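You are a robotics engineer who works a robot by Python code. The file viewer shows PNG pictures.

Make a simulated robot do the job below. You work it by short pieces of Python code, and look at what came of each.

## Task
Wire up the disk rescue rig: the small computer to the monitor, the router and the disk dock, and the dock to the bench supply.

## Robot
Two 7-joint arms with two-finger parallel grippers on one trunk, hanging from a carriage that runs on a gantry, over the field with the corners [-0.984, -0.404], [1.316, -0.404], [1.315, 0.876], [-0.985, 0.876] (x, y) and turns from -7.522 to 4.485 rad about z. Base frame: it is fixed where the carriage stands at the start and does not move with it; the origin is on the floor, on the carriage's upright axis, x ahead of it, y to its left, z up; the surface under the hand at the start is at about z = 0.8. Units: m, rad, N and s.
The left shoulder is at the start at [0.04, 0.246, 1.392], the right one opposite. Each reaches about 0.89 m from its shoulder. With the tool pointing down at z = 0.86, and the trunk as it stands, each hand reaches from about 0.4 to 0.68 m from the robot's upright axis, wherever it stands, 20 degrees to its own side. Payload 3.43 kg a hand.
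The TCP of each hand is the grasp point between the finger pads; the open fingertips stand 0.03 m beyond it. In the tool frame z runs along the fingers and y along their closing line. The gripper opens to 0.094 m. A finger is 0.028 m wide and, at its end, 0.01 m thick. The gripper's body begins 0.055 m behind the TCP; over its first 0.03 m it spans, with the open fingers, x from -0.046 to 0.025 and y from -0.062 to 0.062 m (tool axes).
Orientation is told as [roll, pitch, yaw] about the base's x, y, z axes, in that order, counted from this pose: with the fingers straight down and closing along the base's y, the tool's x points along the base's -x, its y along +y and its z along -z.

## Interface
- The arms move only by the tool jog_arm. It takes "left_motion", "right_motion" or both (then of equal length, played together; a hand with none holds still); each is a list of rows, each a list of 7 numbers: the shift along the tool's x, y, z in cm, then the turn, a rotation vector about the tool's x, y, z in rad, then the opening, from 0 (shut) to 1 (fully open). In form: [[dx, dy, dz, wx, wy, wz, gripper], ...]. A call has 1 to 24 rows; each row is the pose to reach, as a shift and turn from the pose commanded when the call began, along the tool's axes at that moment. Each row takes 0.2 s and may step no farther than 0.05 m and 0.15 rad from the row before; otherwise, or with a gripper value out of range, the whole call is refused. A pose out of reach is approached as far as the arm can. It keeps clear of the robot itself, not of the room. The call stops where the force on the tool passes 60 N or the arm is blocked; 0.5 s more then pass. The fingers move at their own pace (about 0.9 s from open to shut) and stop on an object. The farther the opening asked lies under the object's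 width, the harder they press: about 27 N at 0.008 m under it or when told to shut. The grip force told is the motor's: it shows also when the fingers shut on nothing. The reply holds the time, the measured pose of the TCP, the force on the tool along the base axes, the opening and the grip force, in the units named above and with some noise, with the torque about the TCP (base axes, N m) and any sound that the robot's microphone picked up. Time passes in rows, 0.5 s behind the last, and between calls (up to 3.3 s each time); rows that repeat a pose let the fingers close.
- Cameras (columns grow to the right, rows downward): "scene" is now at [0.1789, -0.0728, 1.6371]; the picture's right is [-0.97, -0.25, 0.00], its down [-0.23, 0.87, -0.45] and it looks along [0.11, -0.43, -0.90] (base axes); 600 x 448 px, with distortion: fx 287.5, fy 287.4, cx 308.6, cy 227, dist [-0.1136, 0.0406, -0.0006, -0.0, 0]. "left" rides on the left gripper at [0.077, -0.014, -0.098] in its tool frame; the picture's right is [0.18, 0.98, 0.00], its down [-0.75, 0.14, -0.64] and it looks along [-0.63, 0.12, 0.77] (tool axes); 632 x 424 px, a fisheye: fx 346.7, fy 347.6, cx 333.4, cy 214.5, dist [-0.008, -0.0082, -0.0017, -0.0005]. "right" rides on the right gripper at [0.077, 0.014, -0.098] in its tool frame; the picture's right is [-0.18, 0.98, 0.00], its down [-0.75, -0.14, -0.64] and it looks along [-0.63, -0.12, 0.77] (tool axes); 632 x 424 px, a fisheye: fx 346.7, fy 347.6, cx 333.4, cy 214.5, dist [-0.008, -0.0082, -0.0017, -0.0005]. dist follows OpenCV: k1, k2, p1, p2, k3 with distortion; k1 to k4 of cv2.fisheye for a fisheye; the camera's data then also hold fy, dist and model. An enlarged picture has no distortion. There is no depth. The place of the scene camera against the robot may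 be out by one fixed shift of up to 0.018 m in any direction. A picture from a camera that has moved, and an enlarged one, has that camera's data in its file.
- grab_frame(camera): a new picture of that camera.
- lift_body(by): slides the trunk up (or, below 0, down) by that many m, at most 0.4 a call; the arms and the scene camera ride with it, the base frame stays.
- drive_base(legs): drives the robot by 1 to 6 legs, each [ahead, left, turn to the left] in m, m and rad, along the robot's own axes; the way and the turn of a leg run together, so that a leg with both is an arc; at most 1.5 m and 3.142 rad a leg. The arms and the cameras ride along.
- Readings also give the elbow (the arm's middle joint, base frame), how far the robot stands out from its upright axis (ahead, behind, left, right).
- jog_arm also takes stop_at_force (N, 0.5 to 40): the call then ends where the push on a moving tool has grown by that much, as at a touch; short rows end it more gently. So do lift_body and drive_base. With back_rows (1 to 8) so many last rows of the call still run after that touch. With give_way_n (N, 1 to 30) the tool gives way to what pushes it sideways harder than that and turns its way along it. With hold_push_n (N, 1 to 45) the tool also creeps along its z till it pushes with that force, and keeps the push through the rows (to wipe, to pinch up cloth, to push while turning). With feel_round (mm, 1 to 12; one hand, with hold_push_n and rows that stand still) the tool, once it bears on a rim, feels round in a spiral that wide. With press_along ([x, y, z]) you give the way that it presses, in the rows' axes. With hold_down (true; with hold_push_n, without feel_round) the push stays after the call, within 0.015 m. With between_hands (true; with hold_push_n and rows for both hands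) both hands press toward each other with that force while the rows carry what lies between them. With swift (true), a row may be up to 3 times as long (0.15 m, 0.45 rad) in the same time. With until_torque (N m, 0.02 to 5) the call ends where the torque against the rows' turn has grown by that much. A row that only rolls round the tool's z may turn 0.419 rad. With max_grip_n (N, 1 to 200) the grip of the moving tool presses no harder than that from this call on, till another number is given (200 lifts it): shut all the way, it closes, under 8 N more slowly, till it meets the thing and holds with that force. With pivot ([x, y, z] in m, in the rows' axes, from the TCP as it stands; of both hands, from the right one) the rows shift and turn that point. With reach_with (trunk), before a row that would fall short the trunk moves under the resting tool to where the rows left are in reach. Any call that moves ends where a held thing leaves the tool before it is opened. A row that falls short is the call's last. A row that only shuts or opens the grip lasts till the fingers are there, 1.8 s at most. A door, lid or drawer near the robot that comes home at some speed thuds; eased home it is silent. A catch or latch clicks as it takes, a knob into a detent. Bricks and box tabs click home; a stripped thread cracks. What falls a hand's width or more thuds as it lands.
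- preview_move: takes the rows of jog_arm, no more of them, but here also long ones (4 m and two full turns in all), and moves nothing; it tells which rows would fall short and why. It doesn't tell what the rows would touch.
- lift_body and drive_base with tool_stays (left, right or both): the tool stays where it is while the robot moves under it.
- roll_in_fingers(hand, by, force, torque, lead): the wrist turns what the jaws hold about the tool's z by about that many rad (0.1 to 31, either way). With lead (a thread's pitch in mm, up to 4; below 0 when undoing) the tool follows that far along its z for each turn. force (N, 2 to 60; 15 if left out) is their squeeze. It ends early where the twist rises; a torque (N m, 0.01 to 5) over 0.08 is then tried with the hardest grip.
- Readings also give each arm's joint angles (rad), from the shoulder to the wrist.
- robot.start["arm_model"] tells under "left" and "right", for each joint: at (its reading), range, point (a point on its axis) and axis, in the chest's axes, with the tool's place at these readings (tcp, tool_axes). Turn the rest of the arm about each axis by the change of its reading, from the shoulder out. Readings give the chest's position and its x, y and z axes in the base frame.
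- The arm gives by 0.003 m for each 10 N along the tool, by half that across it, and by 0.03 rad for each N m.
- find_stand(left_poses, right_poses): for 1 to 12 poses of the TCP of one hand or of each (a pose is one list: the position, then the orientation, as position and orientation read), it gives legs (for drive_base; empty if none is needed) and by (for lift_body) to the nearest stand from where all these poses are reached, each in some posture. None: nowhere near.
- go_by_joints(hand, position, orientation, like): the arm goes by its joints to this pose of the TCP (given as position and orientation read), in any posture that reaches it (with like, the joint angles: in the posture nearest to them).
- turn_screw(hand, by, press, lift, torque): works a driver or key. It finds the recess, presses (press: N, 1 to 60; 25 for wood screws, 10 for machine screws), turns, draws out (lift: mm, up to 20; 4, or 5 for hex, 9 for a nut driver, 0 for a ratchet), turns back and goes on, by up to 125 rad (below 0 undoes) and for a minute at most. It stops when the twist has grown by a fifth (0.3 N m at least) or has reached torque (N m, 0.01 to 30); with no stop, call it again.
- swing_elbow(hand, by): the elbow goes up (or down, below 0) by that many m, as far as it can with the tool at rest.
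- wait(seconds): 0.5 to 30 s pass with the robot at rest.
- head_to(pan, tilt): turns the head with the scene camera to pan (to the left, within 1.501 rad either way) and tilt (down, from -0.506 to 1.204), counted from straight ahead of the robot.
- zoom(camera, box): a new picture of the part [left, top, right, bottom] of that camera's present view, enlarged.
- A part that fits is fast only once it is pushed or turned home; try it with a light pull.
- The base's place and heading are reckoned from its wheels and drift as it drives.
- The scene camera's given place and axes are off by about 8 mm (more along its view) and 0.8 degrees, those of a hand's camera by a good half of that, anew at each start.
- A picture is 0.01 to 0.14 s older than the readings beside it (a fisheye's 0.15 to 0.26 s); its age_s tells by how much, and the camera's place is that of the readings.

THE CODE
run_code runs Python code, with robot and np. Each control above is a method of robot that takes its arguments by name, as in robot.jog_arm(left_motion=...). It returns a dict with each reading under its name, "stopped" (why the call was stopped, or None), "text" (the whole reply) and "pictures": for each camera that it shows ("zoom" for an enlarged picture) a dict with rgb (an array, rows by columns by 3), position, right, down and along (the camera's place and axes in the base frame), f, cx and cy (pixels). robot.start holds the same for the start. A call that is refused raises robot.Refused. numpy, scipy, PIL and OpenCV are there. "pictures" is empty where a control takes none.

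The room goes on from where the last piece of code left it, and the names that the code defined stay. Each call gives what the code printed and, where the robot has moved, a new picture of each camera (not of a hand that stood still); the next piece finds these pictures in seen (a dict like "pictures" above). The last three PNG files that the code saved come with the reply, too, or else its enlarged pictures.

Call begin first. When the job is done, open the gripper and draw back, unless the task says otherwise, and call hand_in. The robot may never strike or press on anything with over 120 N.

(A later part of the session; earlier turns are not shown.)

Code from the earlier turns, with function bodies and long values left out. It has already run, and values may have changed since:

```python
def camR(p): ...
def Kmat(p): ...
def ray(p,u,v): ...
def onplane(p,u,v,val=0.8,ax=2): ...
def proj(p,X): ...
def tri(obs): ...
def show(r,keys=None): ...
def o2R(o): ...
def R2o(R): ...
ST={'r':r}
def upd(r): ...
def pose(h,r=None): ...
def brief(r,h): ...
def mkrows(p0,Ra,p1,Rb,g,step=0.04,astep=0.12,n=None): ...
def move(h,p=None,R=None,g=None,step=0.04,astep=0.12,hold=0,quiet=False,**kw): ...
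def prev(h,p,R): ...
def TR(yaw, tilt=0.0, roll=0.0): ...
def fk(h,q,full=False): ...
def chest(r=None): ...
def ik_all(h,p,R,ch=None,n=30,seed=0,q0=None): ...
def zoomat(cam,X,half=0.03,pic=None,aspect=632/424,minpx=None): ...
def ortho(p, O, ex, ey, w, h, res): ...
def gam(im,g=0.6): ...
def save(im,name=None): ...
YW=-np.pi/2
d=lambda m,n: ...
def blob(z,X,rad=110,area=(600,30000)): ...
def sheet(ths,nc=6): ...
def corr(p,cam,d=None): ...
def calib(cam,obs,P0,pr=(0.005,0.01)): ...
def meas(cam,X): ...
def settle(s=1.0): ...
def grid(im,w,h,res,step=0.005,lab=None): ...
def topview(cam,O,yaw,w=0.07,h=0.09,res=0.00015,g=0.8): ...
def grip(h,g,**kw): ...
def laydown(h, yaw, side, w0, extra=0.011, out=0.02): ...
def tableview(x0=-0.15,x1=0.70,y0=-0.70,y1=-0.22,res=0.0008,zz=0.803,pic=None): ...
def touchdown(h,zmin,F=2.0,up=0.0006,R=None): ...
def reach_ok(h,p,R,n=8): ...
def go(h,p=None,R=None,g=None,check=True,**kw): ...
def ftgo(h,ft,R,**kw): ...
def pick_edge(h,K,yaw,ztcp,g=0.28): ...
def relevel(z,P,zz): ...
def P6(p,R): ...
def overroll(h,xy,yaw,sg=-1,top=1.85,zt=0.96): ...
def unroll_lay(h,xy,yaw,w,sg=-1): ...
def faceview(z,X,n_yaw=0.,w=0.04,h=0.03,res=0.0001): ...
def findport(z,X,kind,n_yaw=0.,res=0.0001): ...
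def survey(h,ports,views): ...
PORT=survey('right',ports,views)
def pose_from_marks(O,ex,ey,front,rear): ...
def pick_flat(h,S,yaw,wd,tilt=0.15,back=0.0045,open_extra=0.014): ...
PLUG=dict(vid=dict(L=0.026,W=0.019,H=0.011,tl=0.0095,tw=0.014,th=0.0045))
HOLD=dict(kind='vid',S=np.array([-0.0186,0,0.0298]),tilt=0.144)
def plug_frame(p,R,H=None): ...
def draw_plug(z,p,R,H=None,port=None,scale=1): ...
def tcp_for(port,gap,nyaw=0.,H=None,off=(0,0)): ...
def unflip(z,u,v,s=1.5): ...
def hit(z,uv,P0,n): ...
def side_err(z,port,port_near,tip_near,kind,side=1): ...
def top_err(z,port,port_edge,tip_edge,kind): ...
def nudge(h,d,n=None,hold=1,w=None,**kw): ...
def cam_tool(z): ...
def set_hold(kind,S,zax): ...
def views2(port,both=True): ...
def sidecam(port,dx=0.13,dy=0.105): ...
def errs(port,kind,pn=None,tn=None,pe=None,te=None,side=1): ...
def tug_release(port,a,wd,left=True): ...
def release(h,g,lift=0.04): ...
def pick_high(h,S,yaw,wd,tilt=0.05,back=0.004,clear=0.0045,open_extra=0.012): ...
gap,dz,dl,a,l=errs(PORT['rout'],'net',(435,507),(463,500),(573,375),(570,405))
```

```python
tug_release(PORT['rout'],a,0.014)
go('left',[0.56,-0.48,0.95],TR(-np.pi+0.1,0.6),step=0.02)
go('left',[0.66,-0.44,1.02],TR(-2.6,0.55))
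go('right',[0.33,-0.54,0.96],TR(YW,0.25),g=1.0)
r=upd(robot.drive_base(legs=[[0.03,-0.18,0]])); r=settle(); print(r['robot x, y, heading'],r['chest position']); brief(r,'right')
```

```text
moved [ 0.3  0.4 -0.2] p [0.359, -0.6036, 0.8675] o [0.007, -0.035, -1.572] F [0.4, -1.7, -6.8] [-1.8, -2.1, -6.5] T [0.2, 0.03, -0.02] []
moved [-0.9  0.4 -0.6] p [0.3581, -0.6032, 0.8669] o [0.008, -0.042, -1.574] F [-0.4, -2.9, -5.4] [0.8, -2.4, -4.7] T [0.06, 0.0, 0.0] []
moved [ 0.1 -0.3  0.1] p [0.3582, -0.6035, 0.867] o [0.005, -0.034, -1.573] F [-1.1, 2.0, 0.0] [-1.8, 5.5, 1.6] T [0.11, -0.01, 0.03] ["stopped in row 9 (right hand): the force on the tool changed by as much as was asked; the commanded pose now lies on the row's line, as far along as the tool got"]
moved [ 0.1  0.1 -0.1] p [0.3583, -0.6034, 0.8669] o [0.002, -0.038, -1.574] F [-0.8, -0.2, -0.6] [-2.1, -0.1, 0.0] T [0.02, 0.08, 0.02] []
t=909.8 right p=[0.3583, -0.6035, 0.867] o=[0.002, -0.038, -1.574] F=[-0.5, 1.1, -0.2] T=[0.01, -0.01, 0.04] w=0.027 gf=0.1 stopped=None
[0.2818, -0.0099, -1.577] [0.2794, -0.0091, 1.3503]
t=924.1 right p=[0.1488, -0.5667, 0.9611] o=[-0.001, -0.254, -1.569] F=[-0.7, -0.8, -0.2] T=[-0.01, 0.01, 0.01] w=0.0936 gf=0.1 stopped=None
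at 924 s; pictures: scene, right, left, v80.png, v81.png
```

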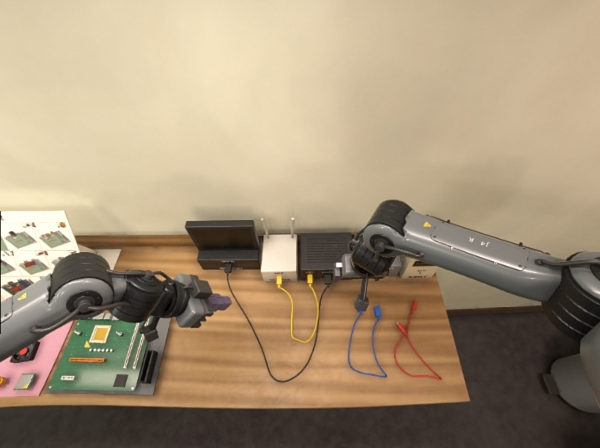

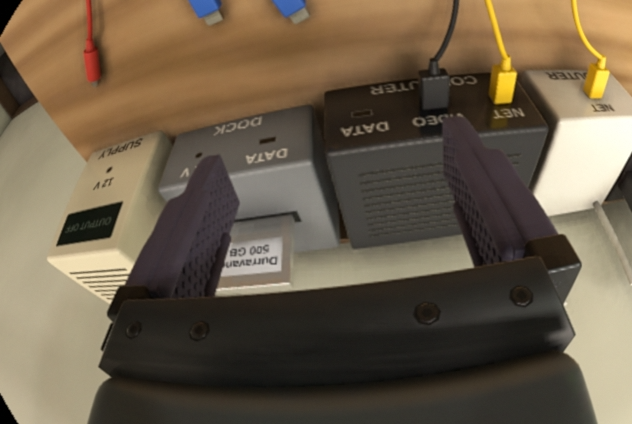

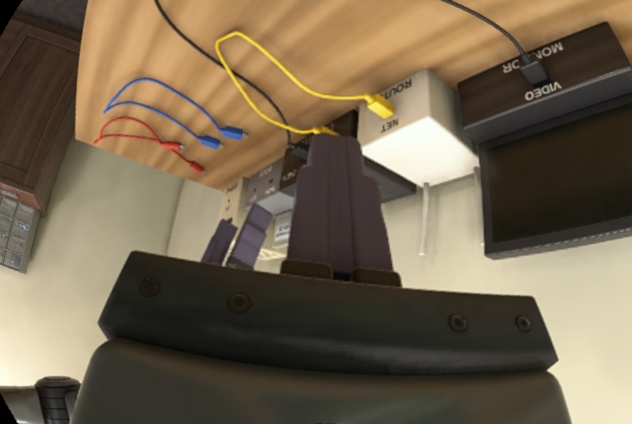

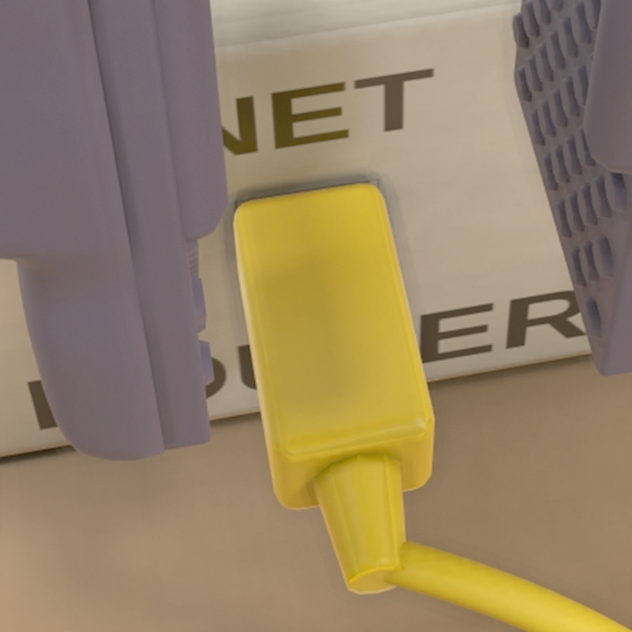

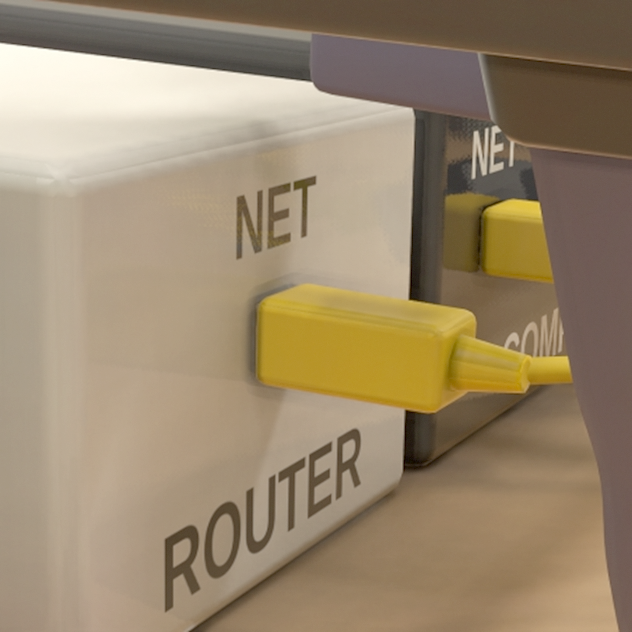

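```python
ports=dict(ddat=(np.array([0.092,-0.633,0.841]),'dat'),d12=(np.array([0.0314,-0.634,0.841]),'pow'),s12=(np.array([-0.0637,-0.6243,0.841]),'pow'),cdat=(PORT['cdat'],'dat'))
views=[([0.14,-0.565,0.90],TR(YW,0.15)),([0.11,-0.575,0.875],TR(YW,0.45)),([0.085,-0.57,0.88],TR(YW-0.5,0.3)),([0.06,-0.575,0.875],TR(YW,0.45)),([0.06,-0.57,0.90],TR(YW,0.1)),([0.03,-0.57,0.885],TR(YW+0.5,0.3)),
([-0.03,-0.56,0.885],TR(YW-0.5,0.3)),([-0.06,-0.565,0.875],TR(YW,0.45)),([-0.06,-0.56,0.905],TR(YW,0.1)),([-0.08,-0.56,0.885],TR(YW+0.5,0.3))]
PN=survey('right',ports,views)
go('right',[-0.02,-0.53,0.95],TR(YW,0.0))
z=corr(zoomat('right',[0.0,-0.63,0.8],half=0.2),'right')
save(grid(gam(ortho(z,[0.02,-0.63,0.8],[-1,0,0],[0,-1,0],0.3,0.06,0.0003)),0.3,0.06,0.0003,step=0.01))
```

```text
ddat [ 0.0908 -0.6337  0.8412] 8 [-2.   1.5 -2.5 -3.9  5.7  8.4  2.2 -1.3  1.6 -0.7 -4.6  3.8  1.1 -1.7  0.2 -4.8]
d12 [ 0.0311 -0.6328  0.8415] 5 [ 0.8  6.9 -0.5 -3.   2.2 -3.8 -0.7  3.5 -0.2 -3.1]
s12 [-0.0632 -0.6233  0.8412] 8 [-0.4  0.7  0.8 -1.8  0.7 -1.5  1.9  7.  -4.7  4.9  4.7  0.3 -1.  -7.7 -2.8 -0.9]
cdat [ 0.1635 -0.624   0.8406] 3 [-3.1 -1.6  3.7  4.1  0.9 -3.9]
at 950 s; pictures: scene, right, v82.png
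```

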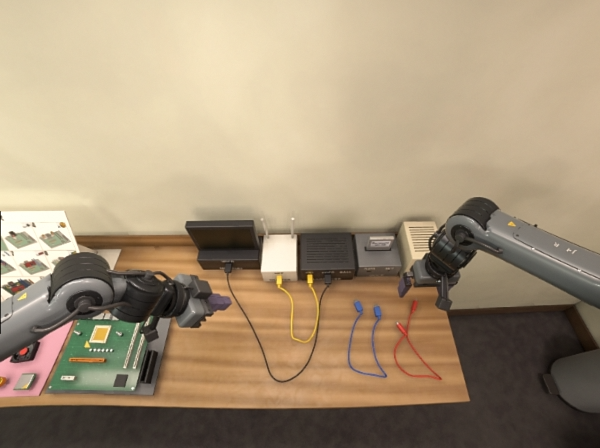

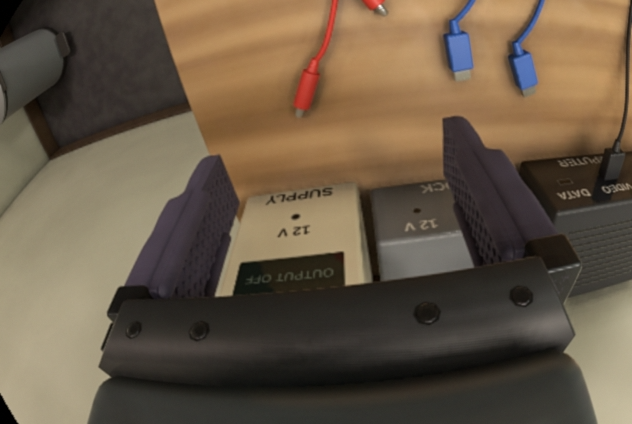

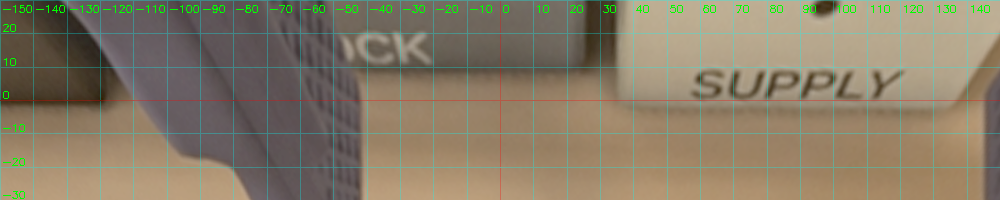

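```python
for k in ('ddat','d12','s12'): PORT[k]=PN[k]
PORT['cdat']=(PORT['cdat']+PN['cdat'])/2
go('right',[0.08,-0.53,0.92],TR(-1.35,0.15),g=0.42)
go('right',[0.128,-0.535,0.872],TR(-1.35,0.15),quiet=False)
O=np.array([0.13,-0.545,0.809]); z,ex,ey=topview('right',O,-1.35,w=0.07,h=0.08,res=0.0001,g=0.8)
```

```text
t=954.5 right p=[0.1266, -0.5338, 0.8708] o=[0.003, -0.147, -1.349] F=[0.7, 0.3, 0.0] T=[0.02, 0.01, -0.02] w=0.0399 gf=0.1 stopped=None
at 954 s; pictures: scene, right, v83.png
```

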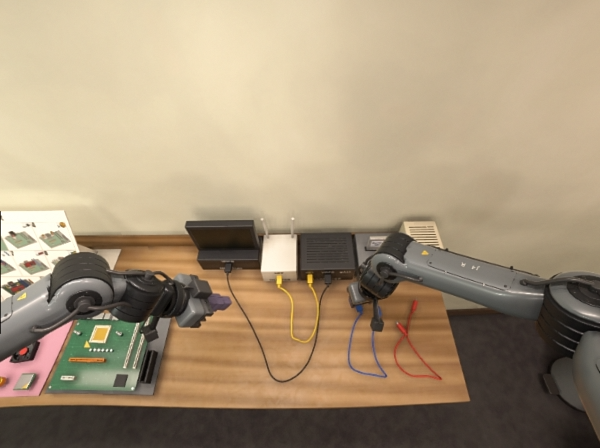

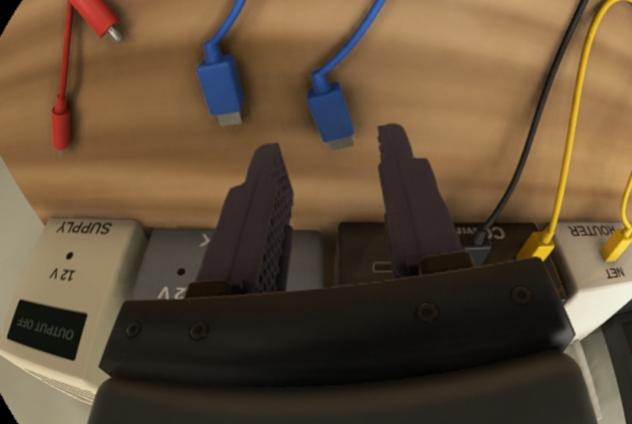

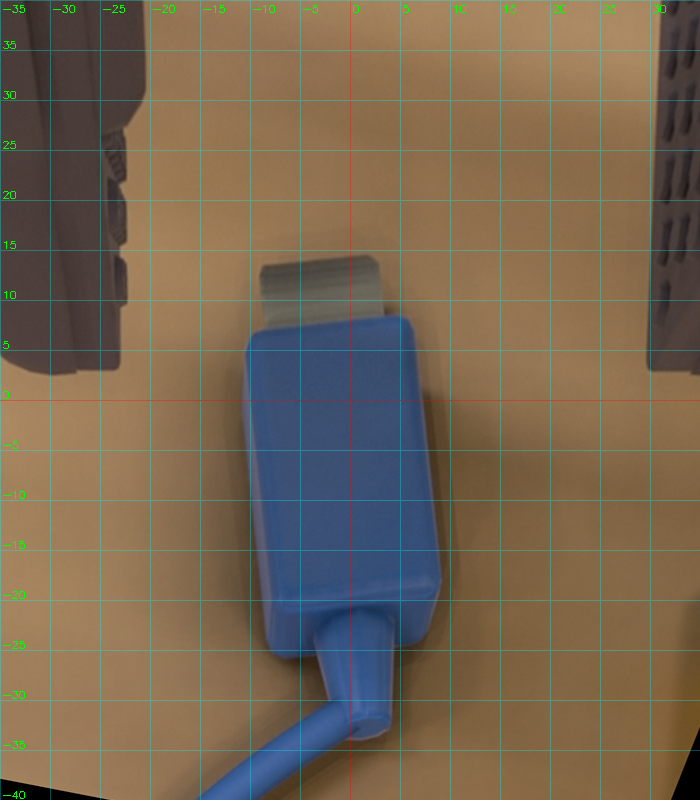

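```python
PLUG['dat']=dict(L=0.026,W=0.016,H=0.011,tl=0.0095,tw=0.012,th=0.0045)
A=relevel(z,O+ex*-0.002+ey*0.0078,0.811); B=relevel(z,O+ex*0.0007-ey*0.019,0.811); yw=float(np.arctan2(*(A-B)[1::-1])); print(A,yw,np.linalg.norm(A-B))
r=pick_flat('right',A,yw,0.016,tilt=0.15)
set_hold('dat',A,0.8055); HOLD['S'][1]=-0.0003
def bring(port,gap=0.010):
    p,R=pose('right')
    go('right',p+[0,0,0.03],R,step=0.01)
    T,R=tcp_for(port+[0,0,-0.0005],gap)
    go('right',T+[0.0,0.02,0.012],R,step=0.012)
    go('right',T,R,step=0.005,quiet=False); print(T)
bring(PORT['cdat'])
def sidecam(port,dx=0.13,dy=0.105,z=0.868):
    P=np.array([port[0]+dx,port[1]+dy,z]); R=TR(-np.pi+0.02,0.6)
    go('left',P+[0.04,0.03,0.07],R,step=0.025,g=0.0); go('left',P,R,step=0.012,quiet=False); print(ST['r']['left_elbow'])
sidecam(PORT['cdat'],dx=0.135,dy=0.115,z=0.89)
V=views2(PORT['cdat'])
```

```text
[ 0.1335 -0.5507  0.811 ] -1.2495925223754476 0.02657091400914059
t=958.5 right p=[0.1252, -0.5277, 0.845] o=[-0.001, -0.154, -1.249] F=[0.2, 0.4, -0.8] T=[-0.01, -0.02, -0.01] w=0.0299 gf=0.1 stopped=None
err [ 0.0011 -0.0014  0.0003]
t=960.0 right p=[0.1261, -0.5288, 0.8451] o=[0.001, -0.154, -1.249] F=[0.5, -0.4, 0.6] T=[-0.01, -0.03, 0.03] w=0.0299 gf=0.1 stopped=None
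touch True 0.8316 t=964.6 right p=[0.1262, -0.529, 0.833] o=[-0.001, -0.154, -1.249] F=[0.1, 0.6, 0.9] T=[0.0, 0.02, -0.01] w=0.0299 gf=0.1 stopped=None
T [ 0.1263 -0.5291  0.8323]
t=966.4 right p=[0.1261, -0.5293, 0.8331] o=[0.004, -0.147, -1.252] F=[0.1, 0.3, 0.3] T=[-0.01, 0.01, -0.02] w=0.0162 gf=26.6 stopped=None
shoulder in tool [-0.0167 -0.0003  0.029 ] [-0.0184  0.0002  0.0306]
{'kind': 'dat', 'S': array([-0.0167,  0.    ,  0.029 ]), 'tilt': 0.14700000000000002}
t=973.7 right p=[0.1662, -0.5821, 0.8669] o=[-0.003, -0.144, -1.573] F=[0.1, -0.4, -0.3] T=[-0.02, -0.02, 0.01] w=0.0162 gf=27.0 stopped=None
[ 0.1645 -0.5828  0.8667]
t=979.3 left p=[0.2987, -0.5076, 0.8918] o=[0.002, -0.599, -3.122] F=[0.0, -1.0, 0.8] T=[-0.03, 0.01, -0.01] w=0.0001 gf=10.6 stopped=None
[0.6566, -0.3195, 1.185]
at 979 s; pictures: scene, right, left, v84.png, v85.png, v86.png
```

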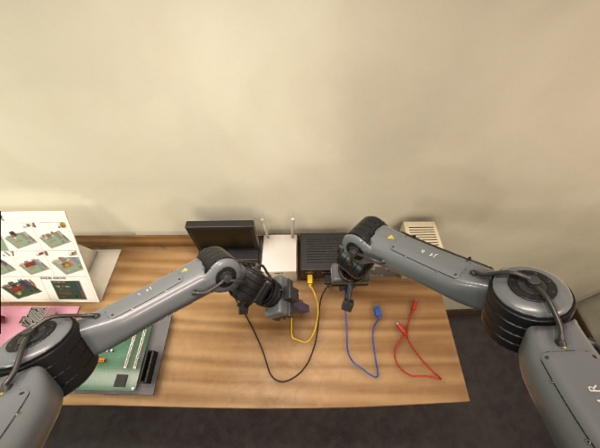

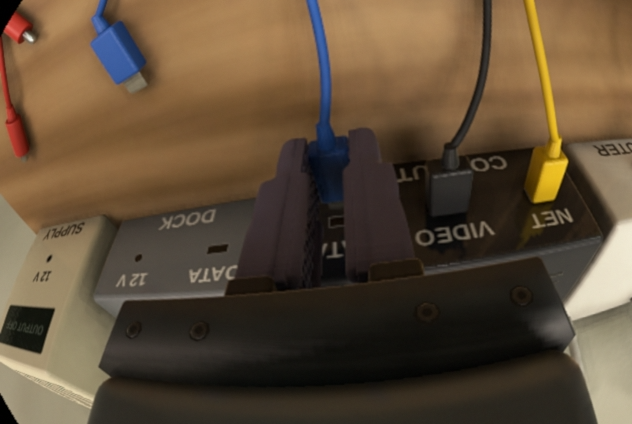

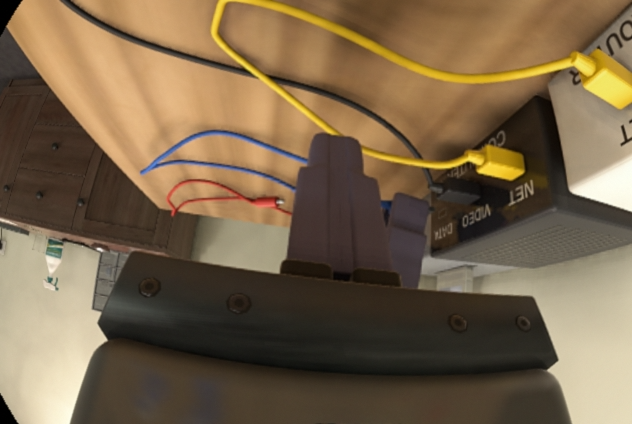

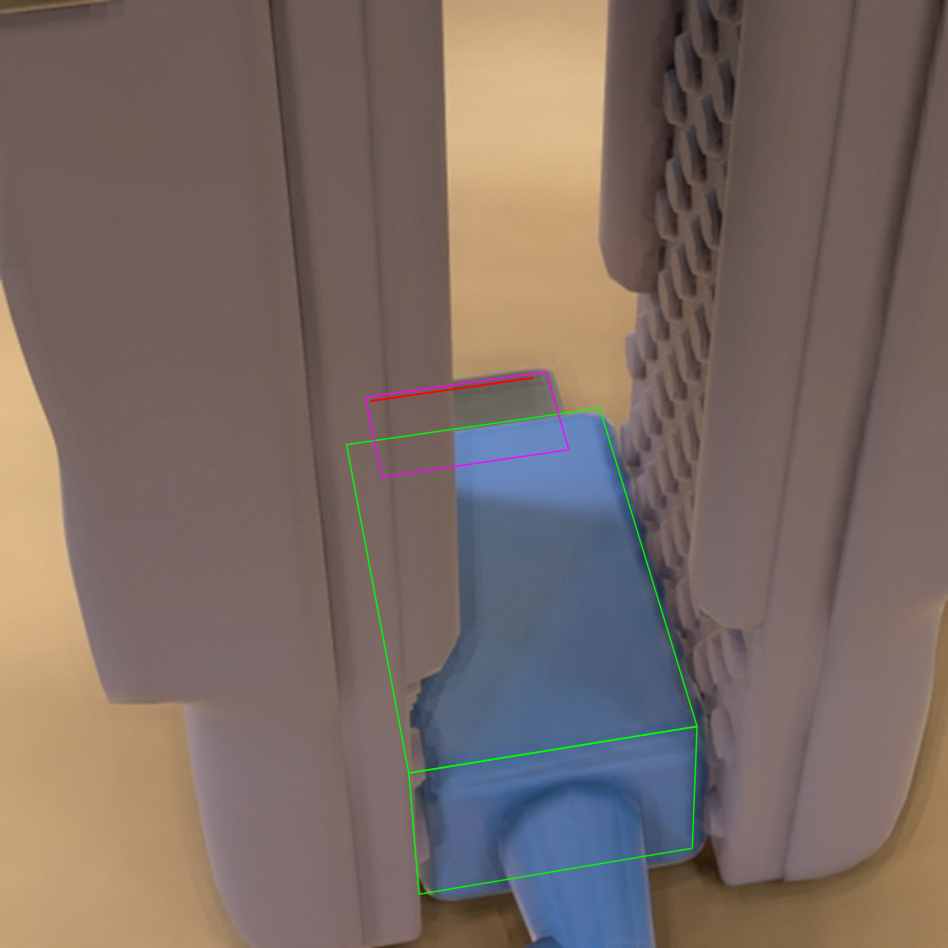

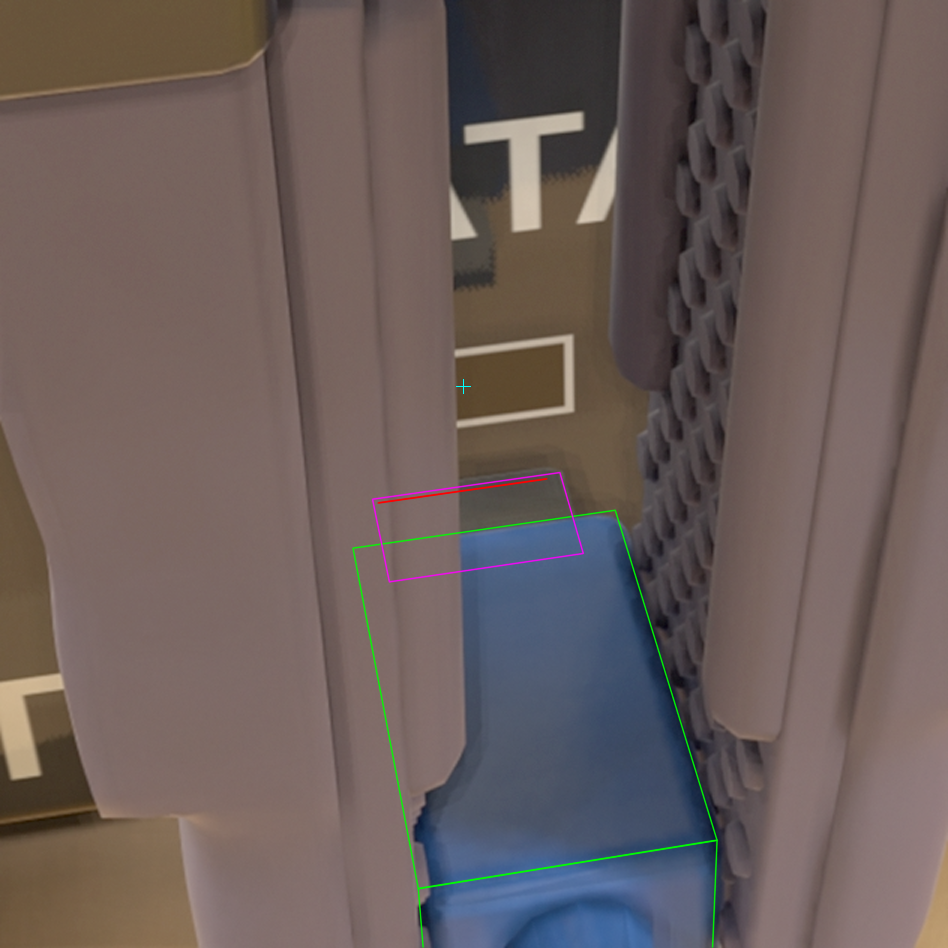

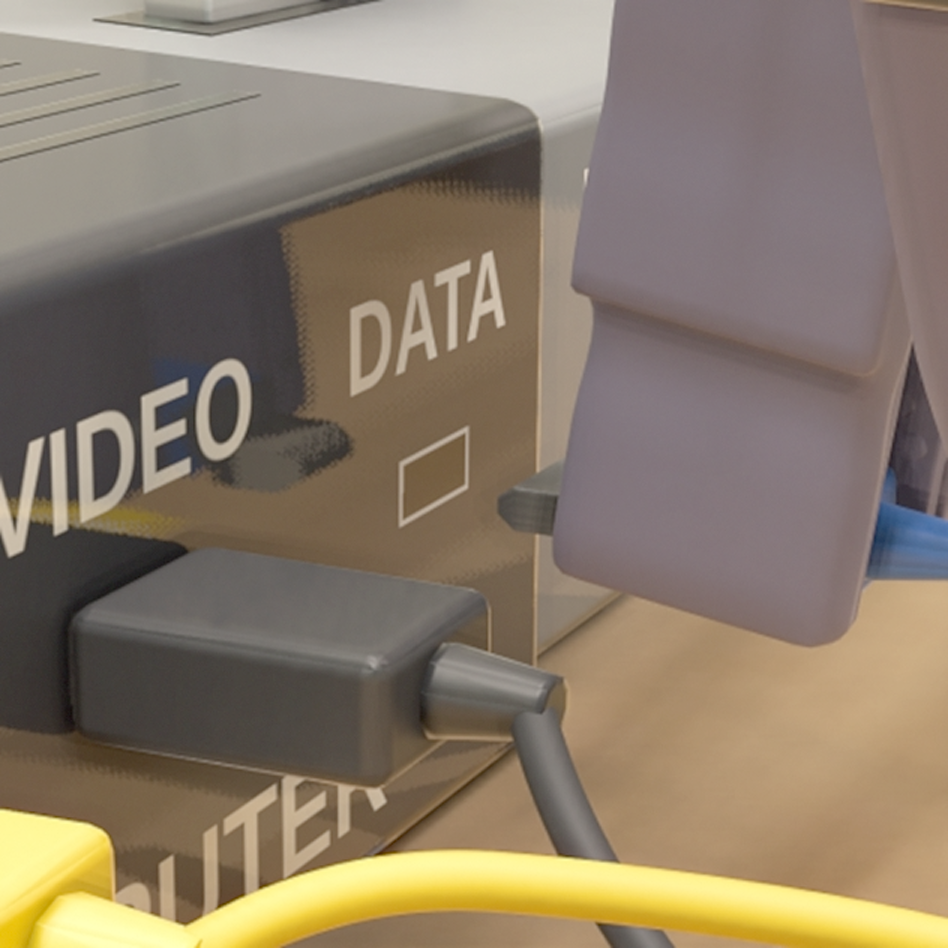

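```python
gap,dz,dl,a,l=errs(PORT['cdat'],'dat',(401,494),(498,506),(564,375),(565,488))
nudge('right',a*(gap-0.0035)-l*dl*0.8-np.array([0,0,dz-0.0003]))
V=views2(PORT['cdat'])
```

```text
side: gap 10.2, tip above 0.4
top: tip left 1.89; by model: gap 8.6 above -1.1 left 2.0
moved [-2.  -5.6  0. ] p [0.1638, -0.5879, 0.8669] o [-0.003, -0.144, -1.573] F [-0.9, -0.3, 0.4] [0.2, 0.7, -0.4] T [0.02, -0.01, -0.04] []
at 982 s; pictures: scene, right, v87.png, v88.png
```

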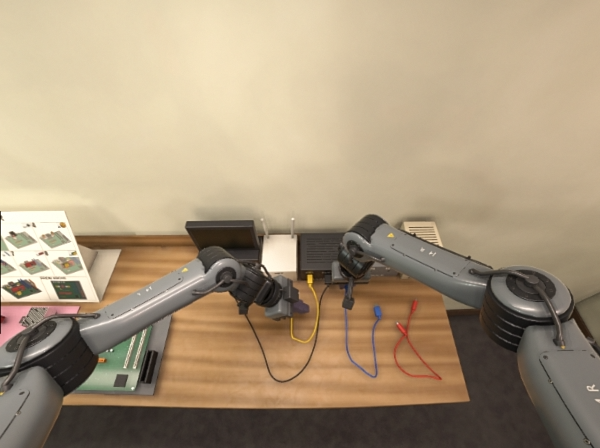

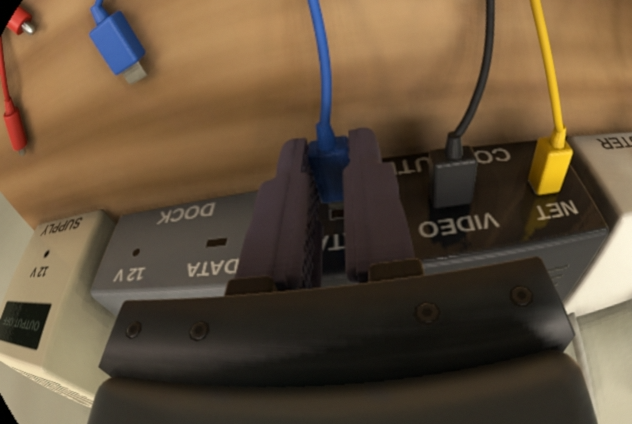

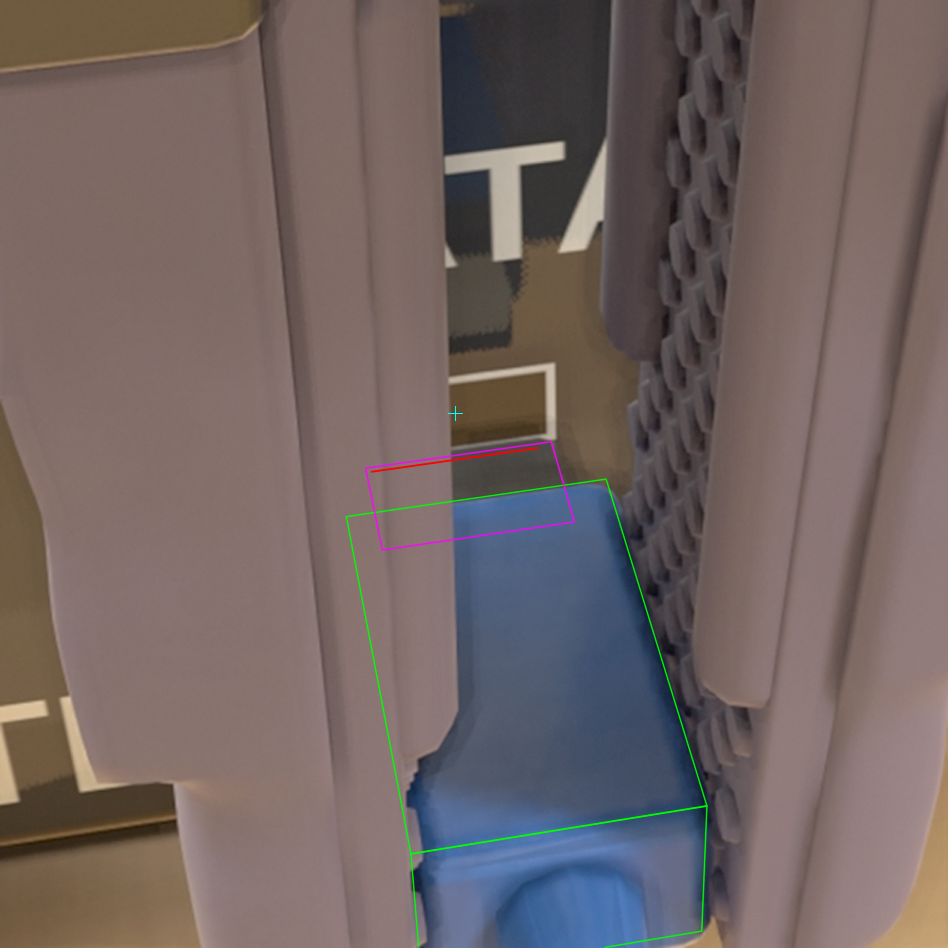

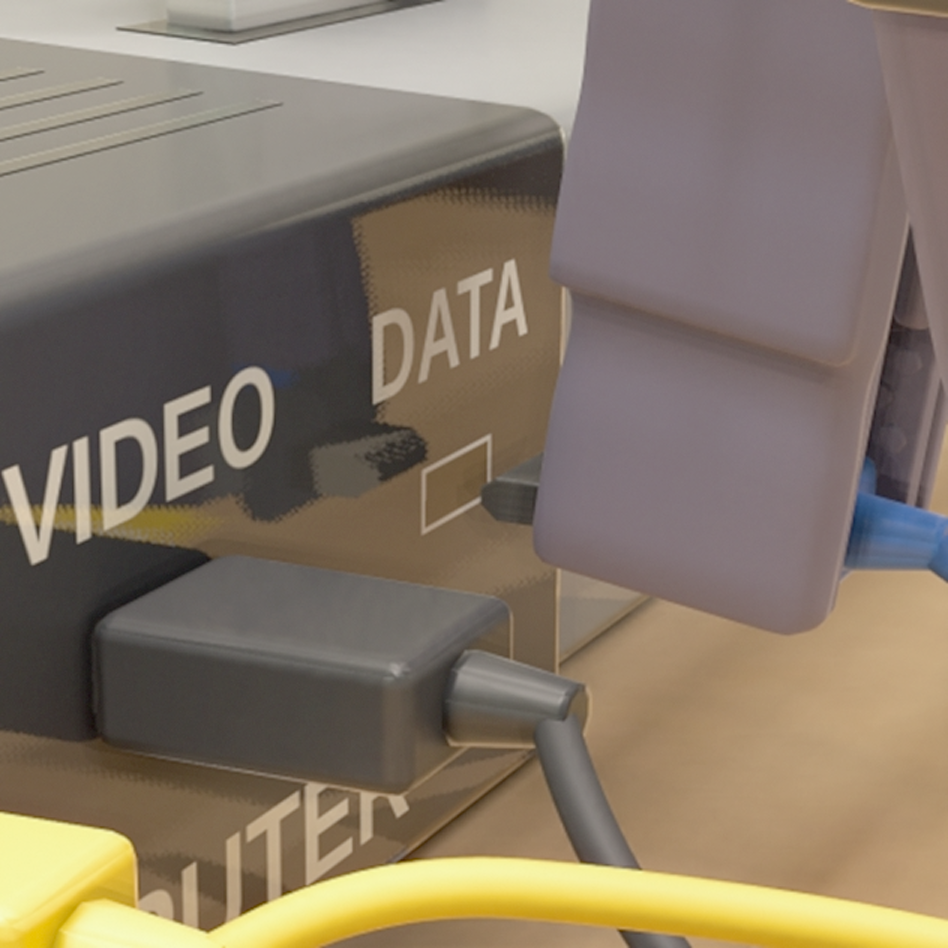

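```python
gap,dz,dl,a,l=errs(PORT['cdat'],'dat',(423,501),(481,496),(546,403),(556,457))
nudge('right',a*(gap-0.0025)-l*dl*0.7-np.array([0,0,(dz-0.0004)*0.8]),n=4)
nudge('right',a*0.007,n=14,stop_at_force=4)
V=views2(PORT['cdat'])
```

```text
side: gap 5.7, tip above 1.2
top: tip left 0.27; by model: gap 3.4 above -0.7 left 0.3
moved [-0.2 -3.   0.6] p [0.1636, -0.5909, 0.8675] o [-0.003, -0.144, -1.573] F [0.2, -0.2, -0.5] [-0.2, 0.1, -0.3] T [0.0, 0.0, -0.02] []
moved [-0.2 -4.9 -2.2] p [0.1634, -0.5958, 0.8653] o [-0.003, -0.139, -1.573] F [-0.1, 2.5, -0.8] [0.3, 3.0, 0.6] T [0.07, 0.0, 0.03] ["stopped in row 14 (right hand): the force on the tool changed by as much as was asked; the commanded pose now lies on the row's line, as far along as the tool got"]
at 988 s; pictures: scene, right, v89.png, v90.png
```

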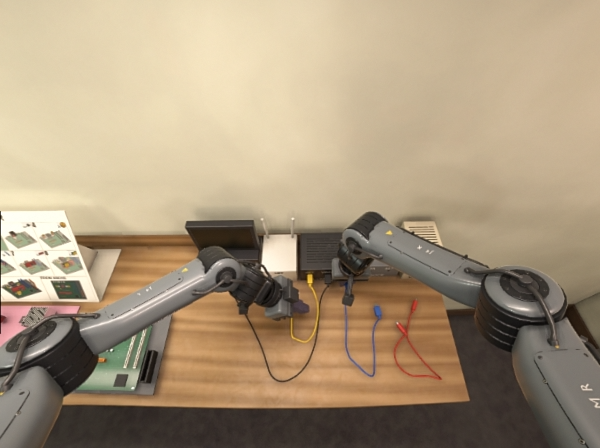

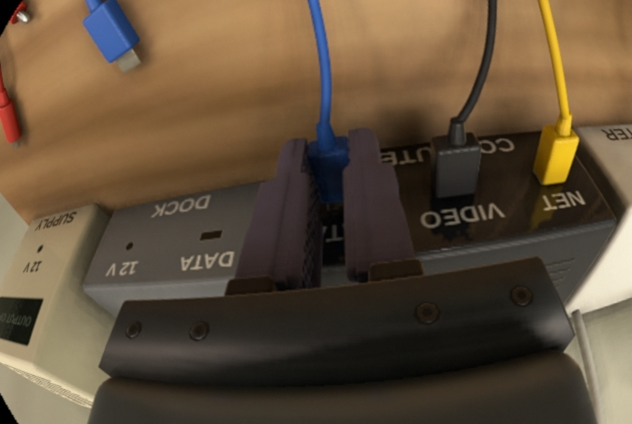

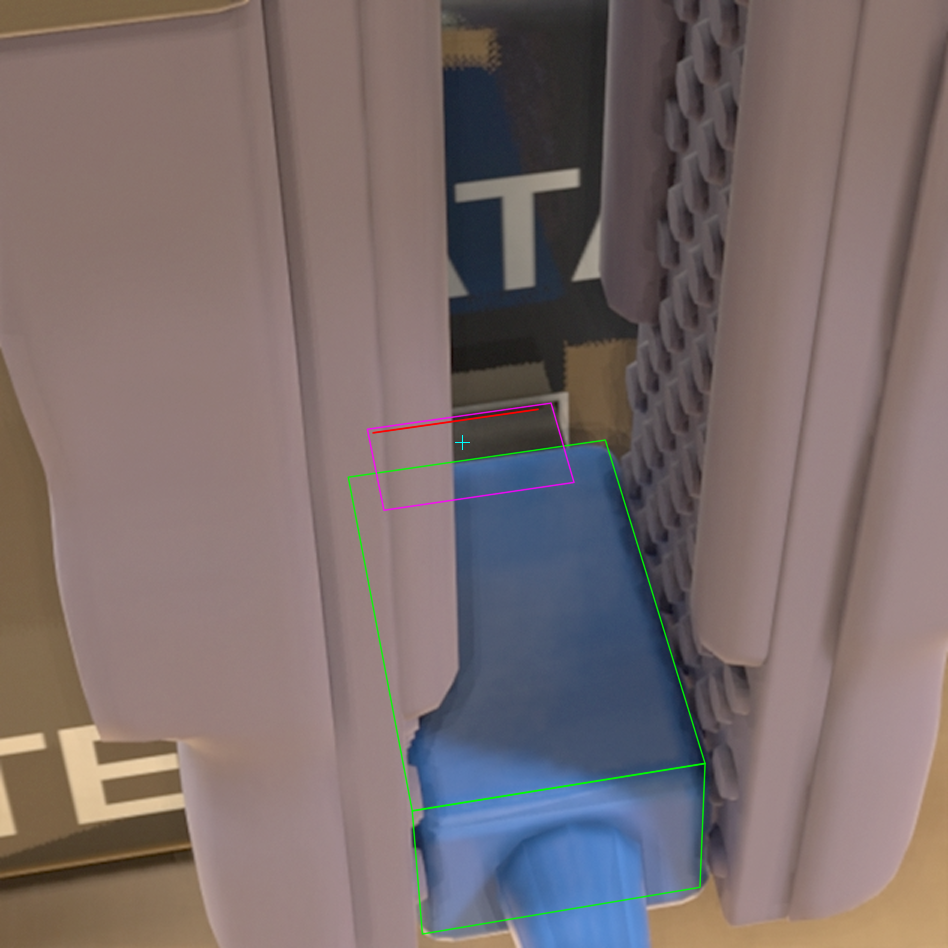

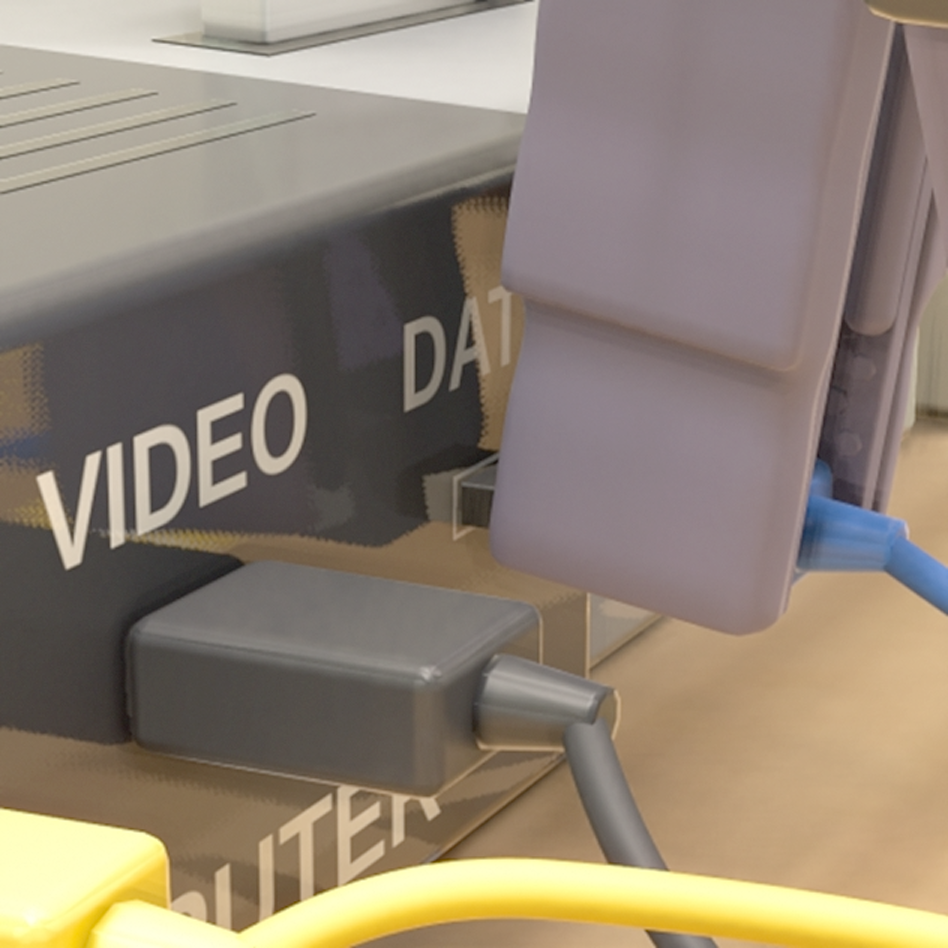

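```python
nudge('right',a*0.010,n=16,stop_at_force=9)
nudge('right',a*0.014,n=20,stop_at_force=18)
V=views2(PORT['cdat'])
```

```text
moved [-0.4 -2.6  0.8] p [0.163, -0.5984, 0.8661] o [0.007, -0.138, -1.575] F [-1.7, 5.4, 0.3] [1.4, 4.9, 0.0] T [0.09, -0.05, 0.02] ["stopped in row 12 (right hand): the force on the tool changed by as much as was asked; the commanded pose now lies on the row's line, as far along as the tool got"]
moved [ 2.  -4.7  0. ] p [0.165, -0.6031, 0.8661] o [0.007, -0.132, -1.575] F [-0.4, 8.6, -0.1] [-0.5, 8.3, 1.9] T [0.11, 0.02, 0.05] ['heard: snap', "stopped in row 19 (right hand): the force on the tool changed by as much as was asked; the commanded pose now lies on the row's line, as far along as the tool got"]
at 997 s; pictures: scene, right, v91.png, v92.png
```

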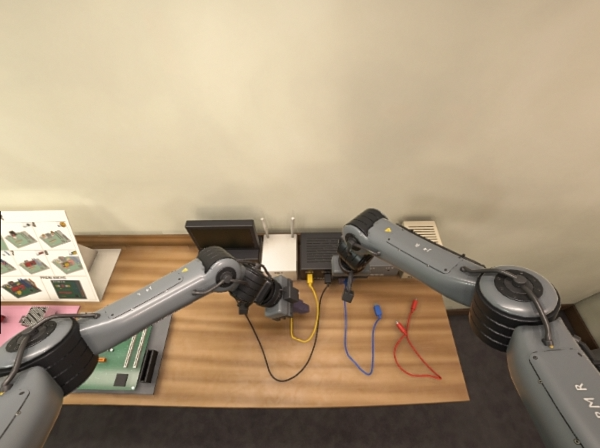

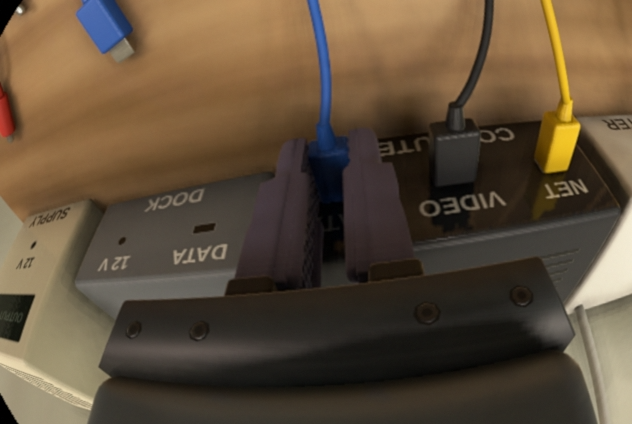

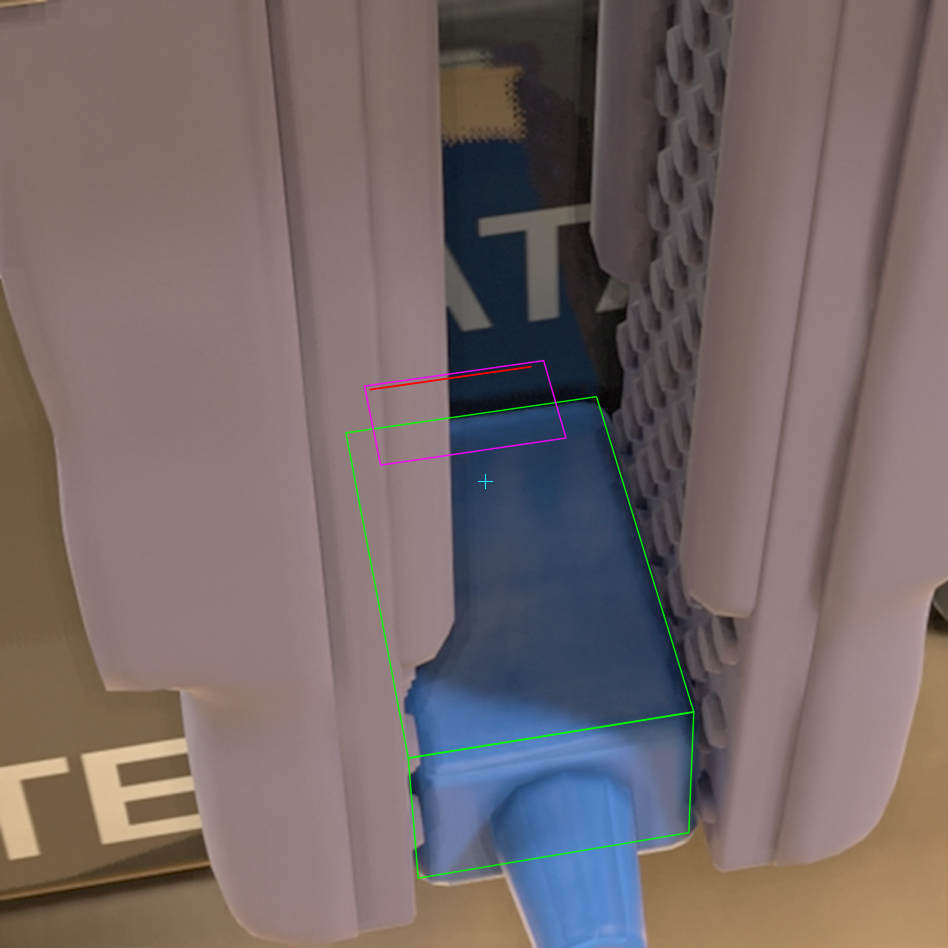

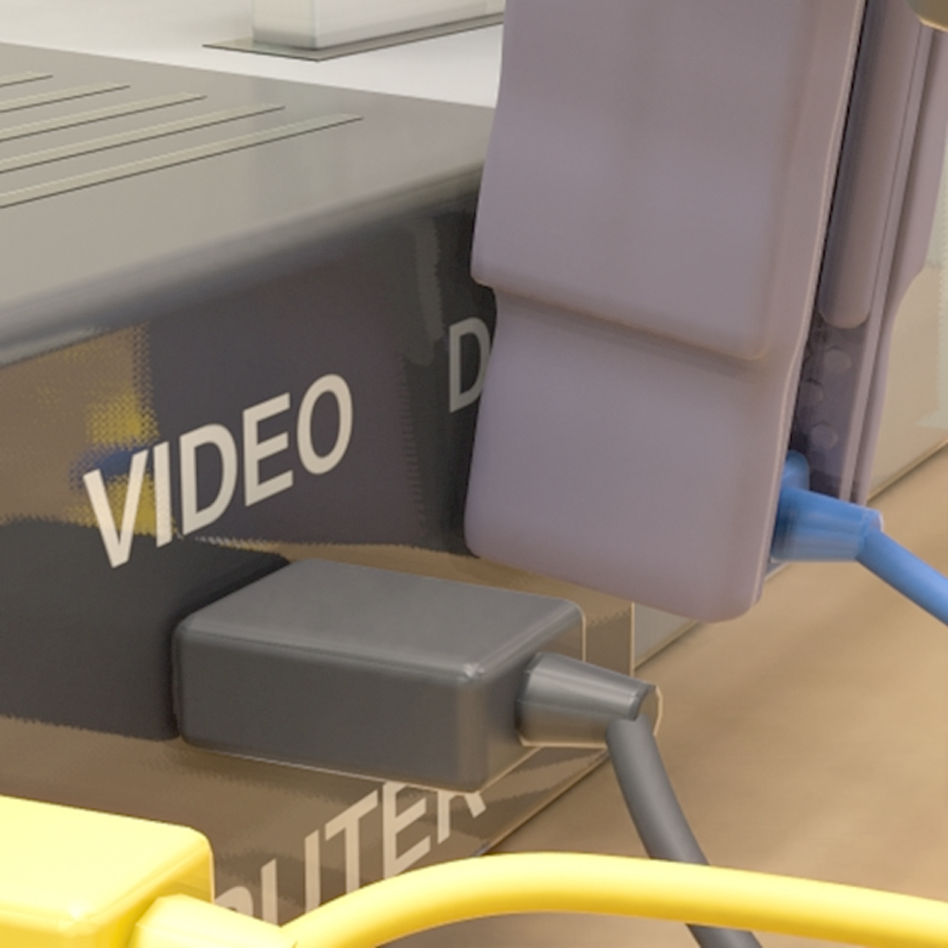

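```python
def tug_release(port,a,wd,left=True):
    nudge('right',-a*0.003,n=4)
    nudge('right',-a*0.0025,n=8,stop_at_force=3)
    nudge('right',a*0.011,n=14,stop_at_force=17)
    release('right',(wd+0.013)/0.094)
    for cam in (('right','left') if left else ('right',)):
        z=corr(zoomat(cam,port-a*0.012),cam); save(gam(z['rgb'],0.6)[::-1,::-1])
tug_release(PORT['cdat'],a,0.016)
go('right',[0.10,-0.55,0.92],TR(YW,0.15),g=0.42)
go('right',[0.075,-0.525,0.872],TR(YW,0.15),quiet=False)
O=np.array([0.075,-0.535,0.811]); z,ex,ey=topview('right',O,YW,w=0.07,h=0.08,res=0.0001,g=0.8)
```

```text
moved [ 0.   0.2 -0.2] p [0.165, -0.6029, 0.8659] o [0.006, -0.14, -1.579] F [-0.7, 2.5, -0.1] [-1.3, 2.4, -0.7] T [0.05, -0.02, 0.01] []
moved [0. 0. 0.] p [0.165, -0.6029, 0.8659] o [0.006, -0.142, -1.579] F [0.6, 0.3, 0.0] [0.0, -1.5, -0.7] T [-0.04, 0.01, -0.01] ["stopped in row 9 (right hand): the force on the tool changed by as much as was asked; the commanded pose now lies on the row's line, as far along as the tool got"]
moved [ 0.1 -0.1  0. ] p [0.1651, -0.603, 0.8659] o [0.002, -0.138, -1.576] F [-1.7, 4.6, 1.6] [-2.3, 5.0, 4.4] T [0.04, 0.02, -0.03] ["stopped in row 9 (right hand): the force on the tool changed by as much as was asked; the commanded pose now lies on the row's line, as far along as the tool got"]
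moved [-0.1  0.1  0. ] p [0.165, -0.6029, 0.8659] o [0.003, -0.141, -1.575] F [-0.2, 3.2, 2.4] [0.7, 1.2, 3.0] T [-0.03, 0.02, -0.02] []
t=1008.4 right p=[0.1639, -0.6025, 0.8662] o=[0.003, -0.141, -1.575] F=[-0.6, 0.1, 0.2] T=[-0.02, 0.02, -0.01] w=0.0288 gf=0.1 stopped=None
t=1017.0 right p=[0.0722, -0.5278, 0.8745] o=[0.001, -0.15, -1.576] F=[0.4, 0.3, -0.1] T=[0.01, -0.01, 0.03] w=0.0399 gf=0.0 stopped=None
at 1017 s; pictures: scene, right, v93.png, v94.png, v95.png
```

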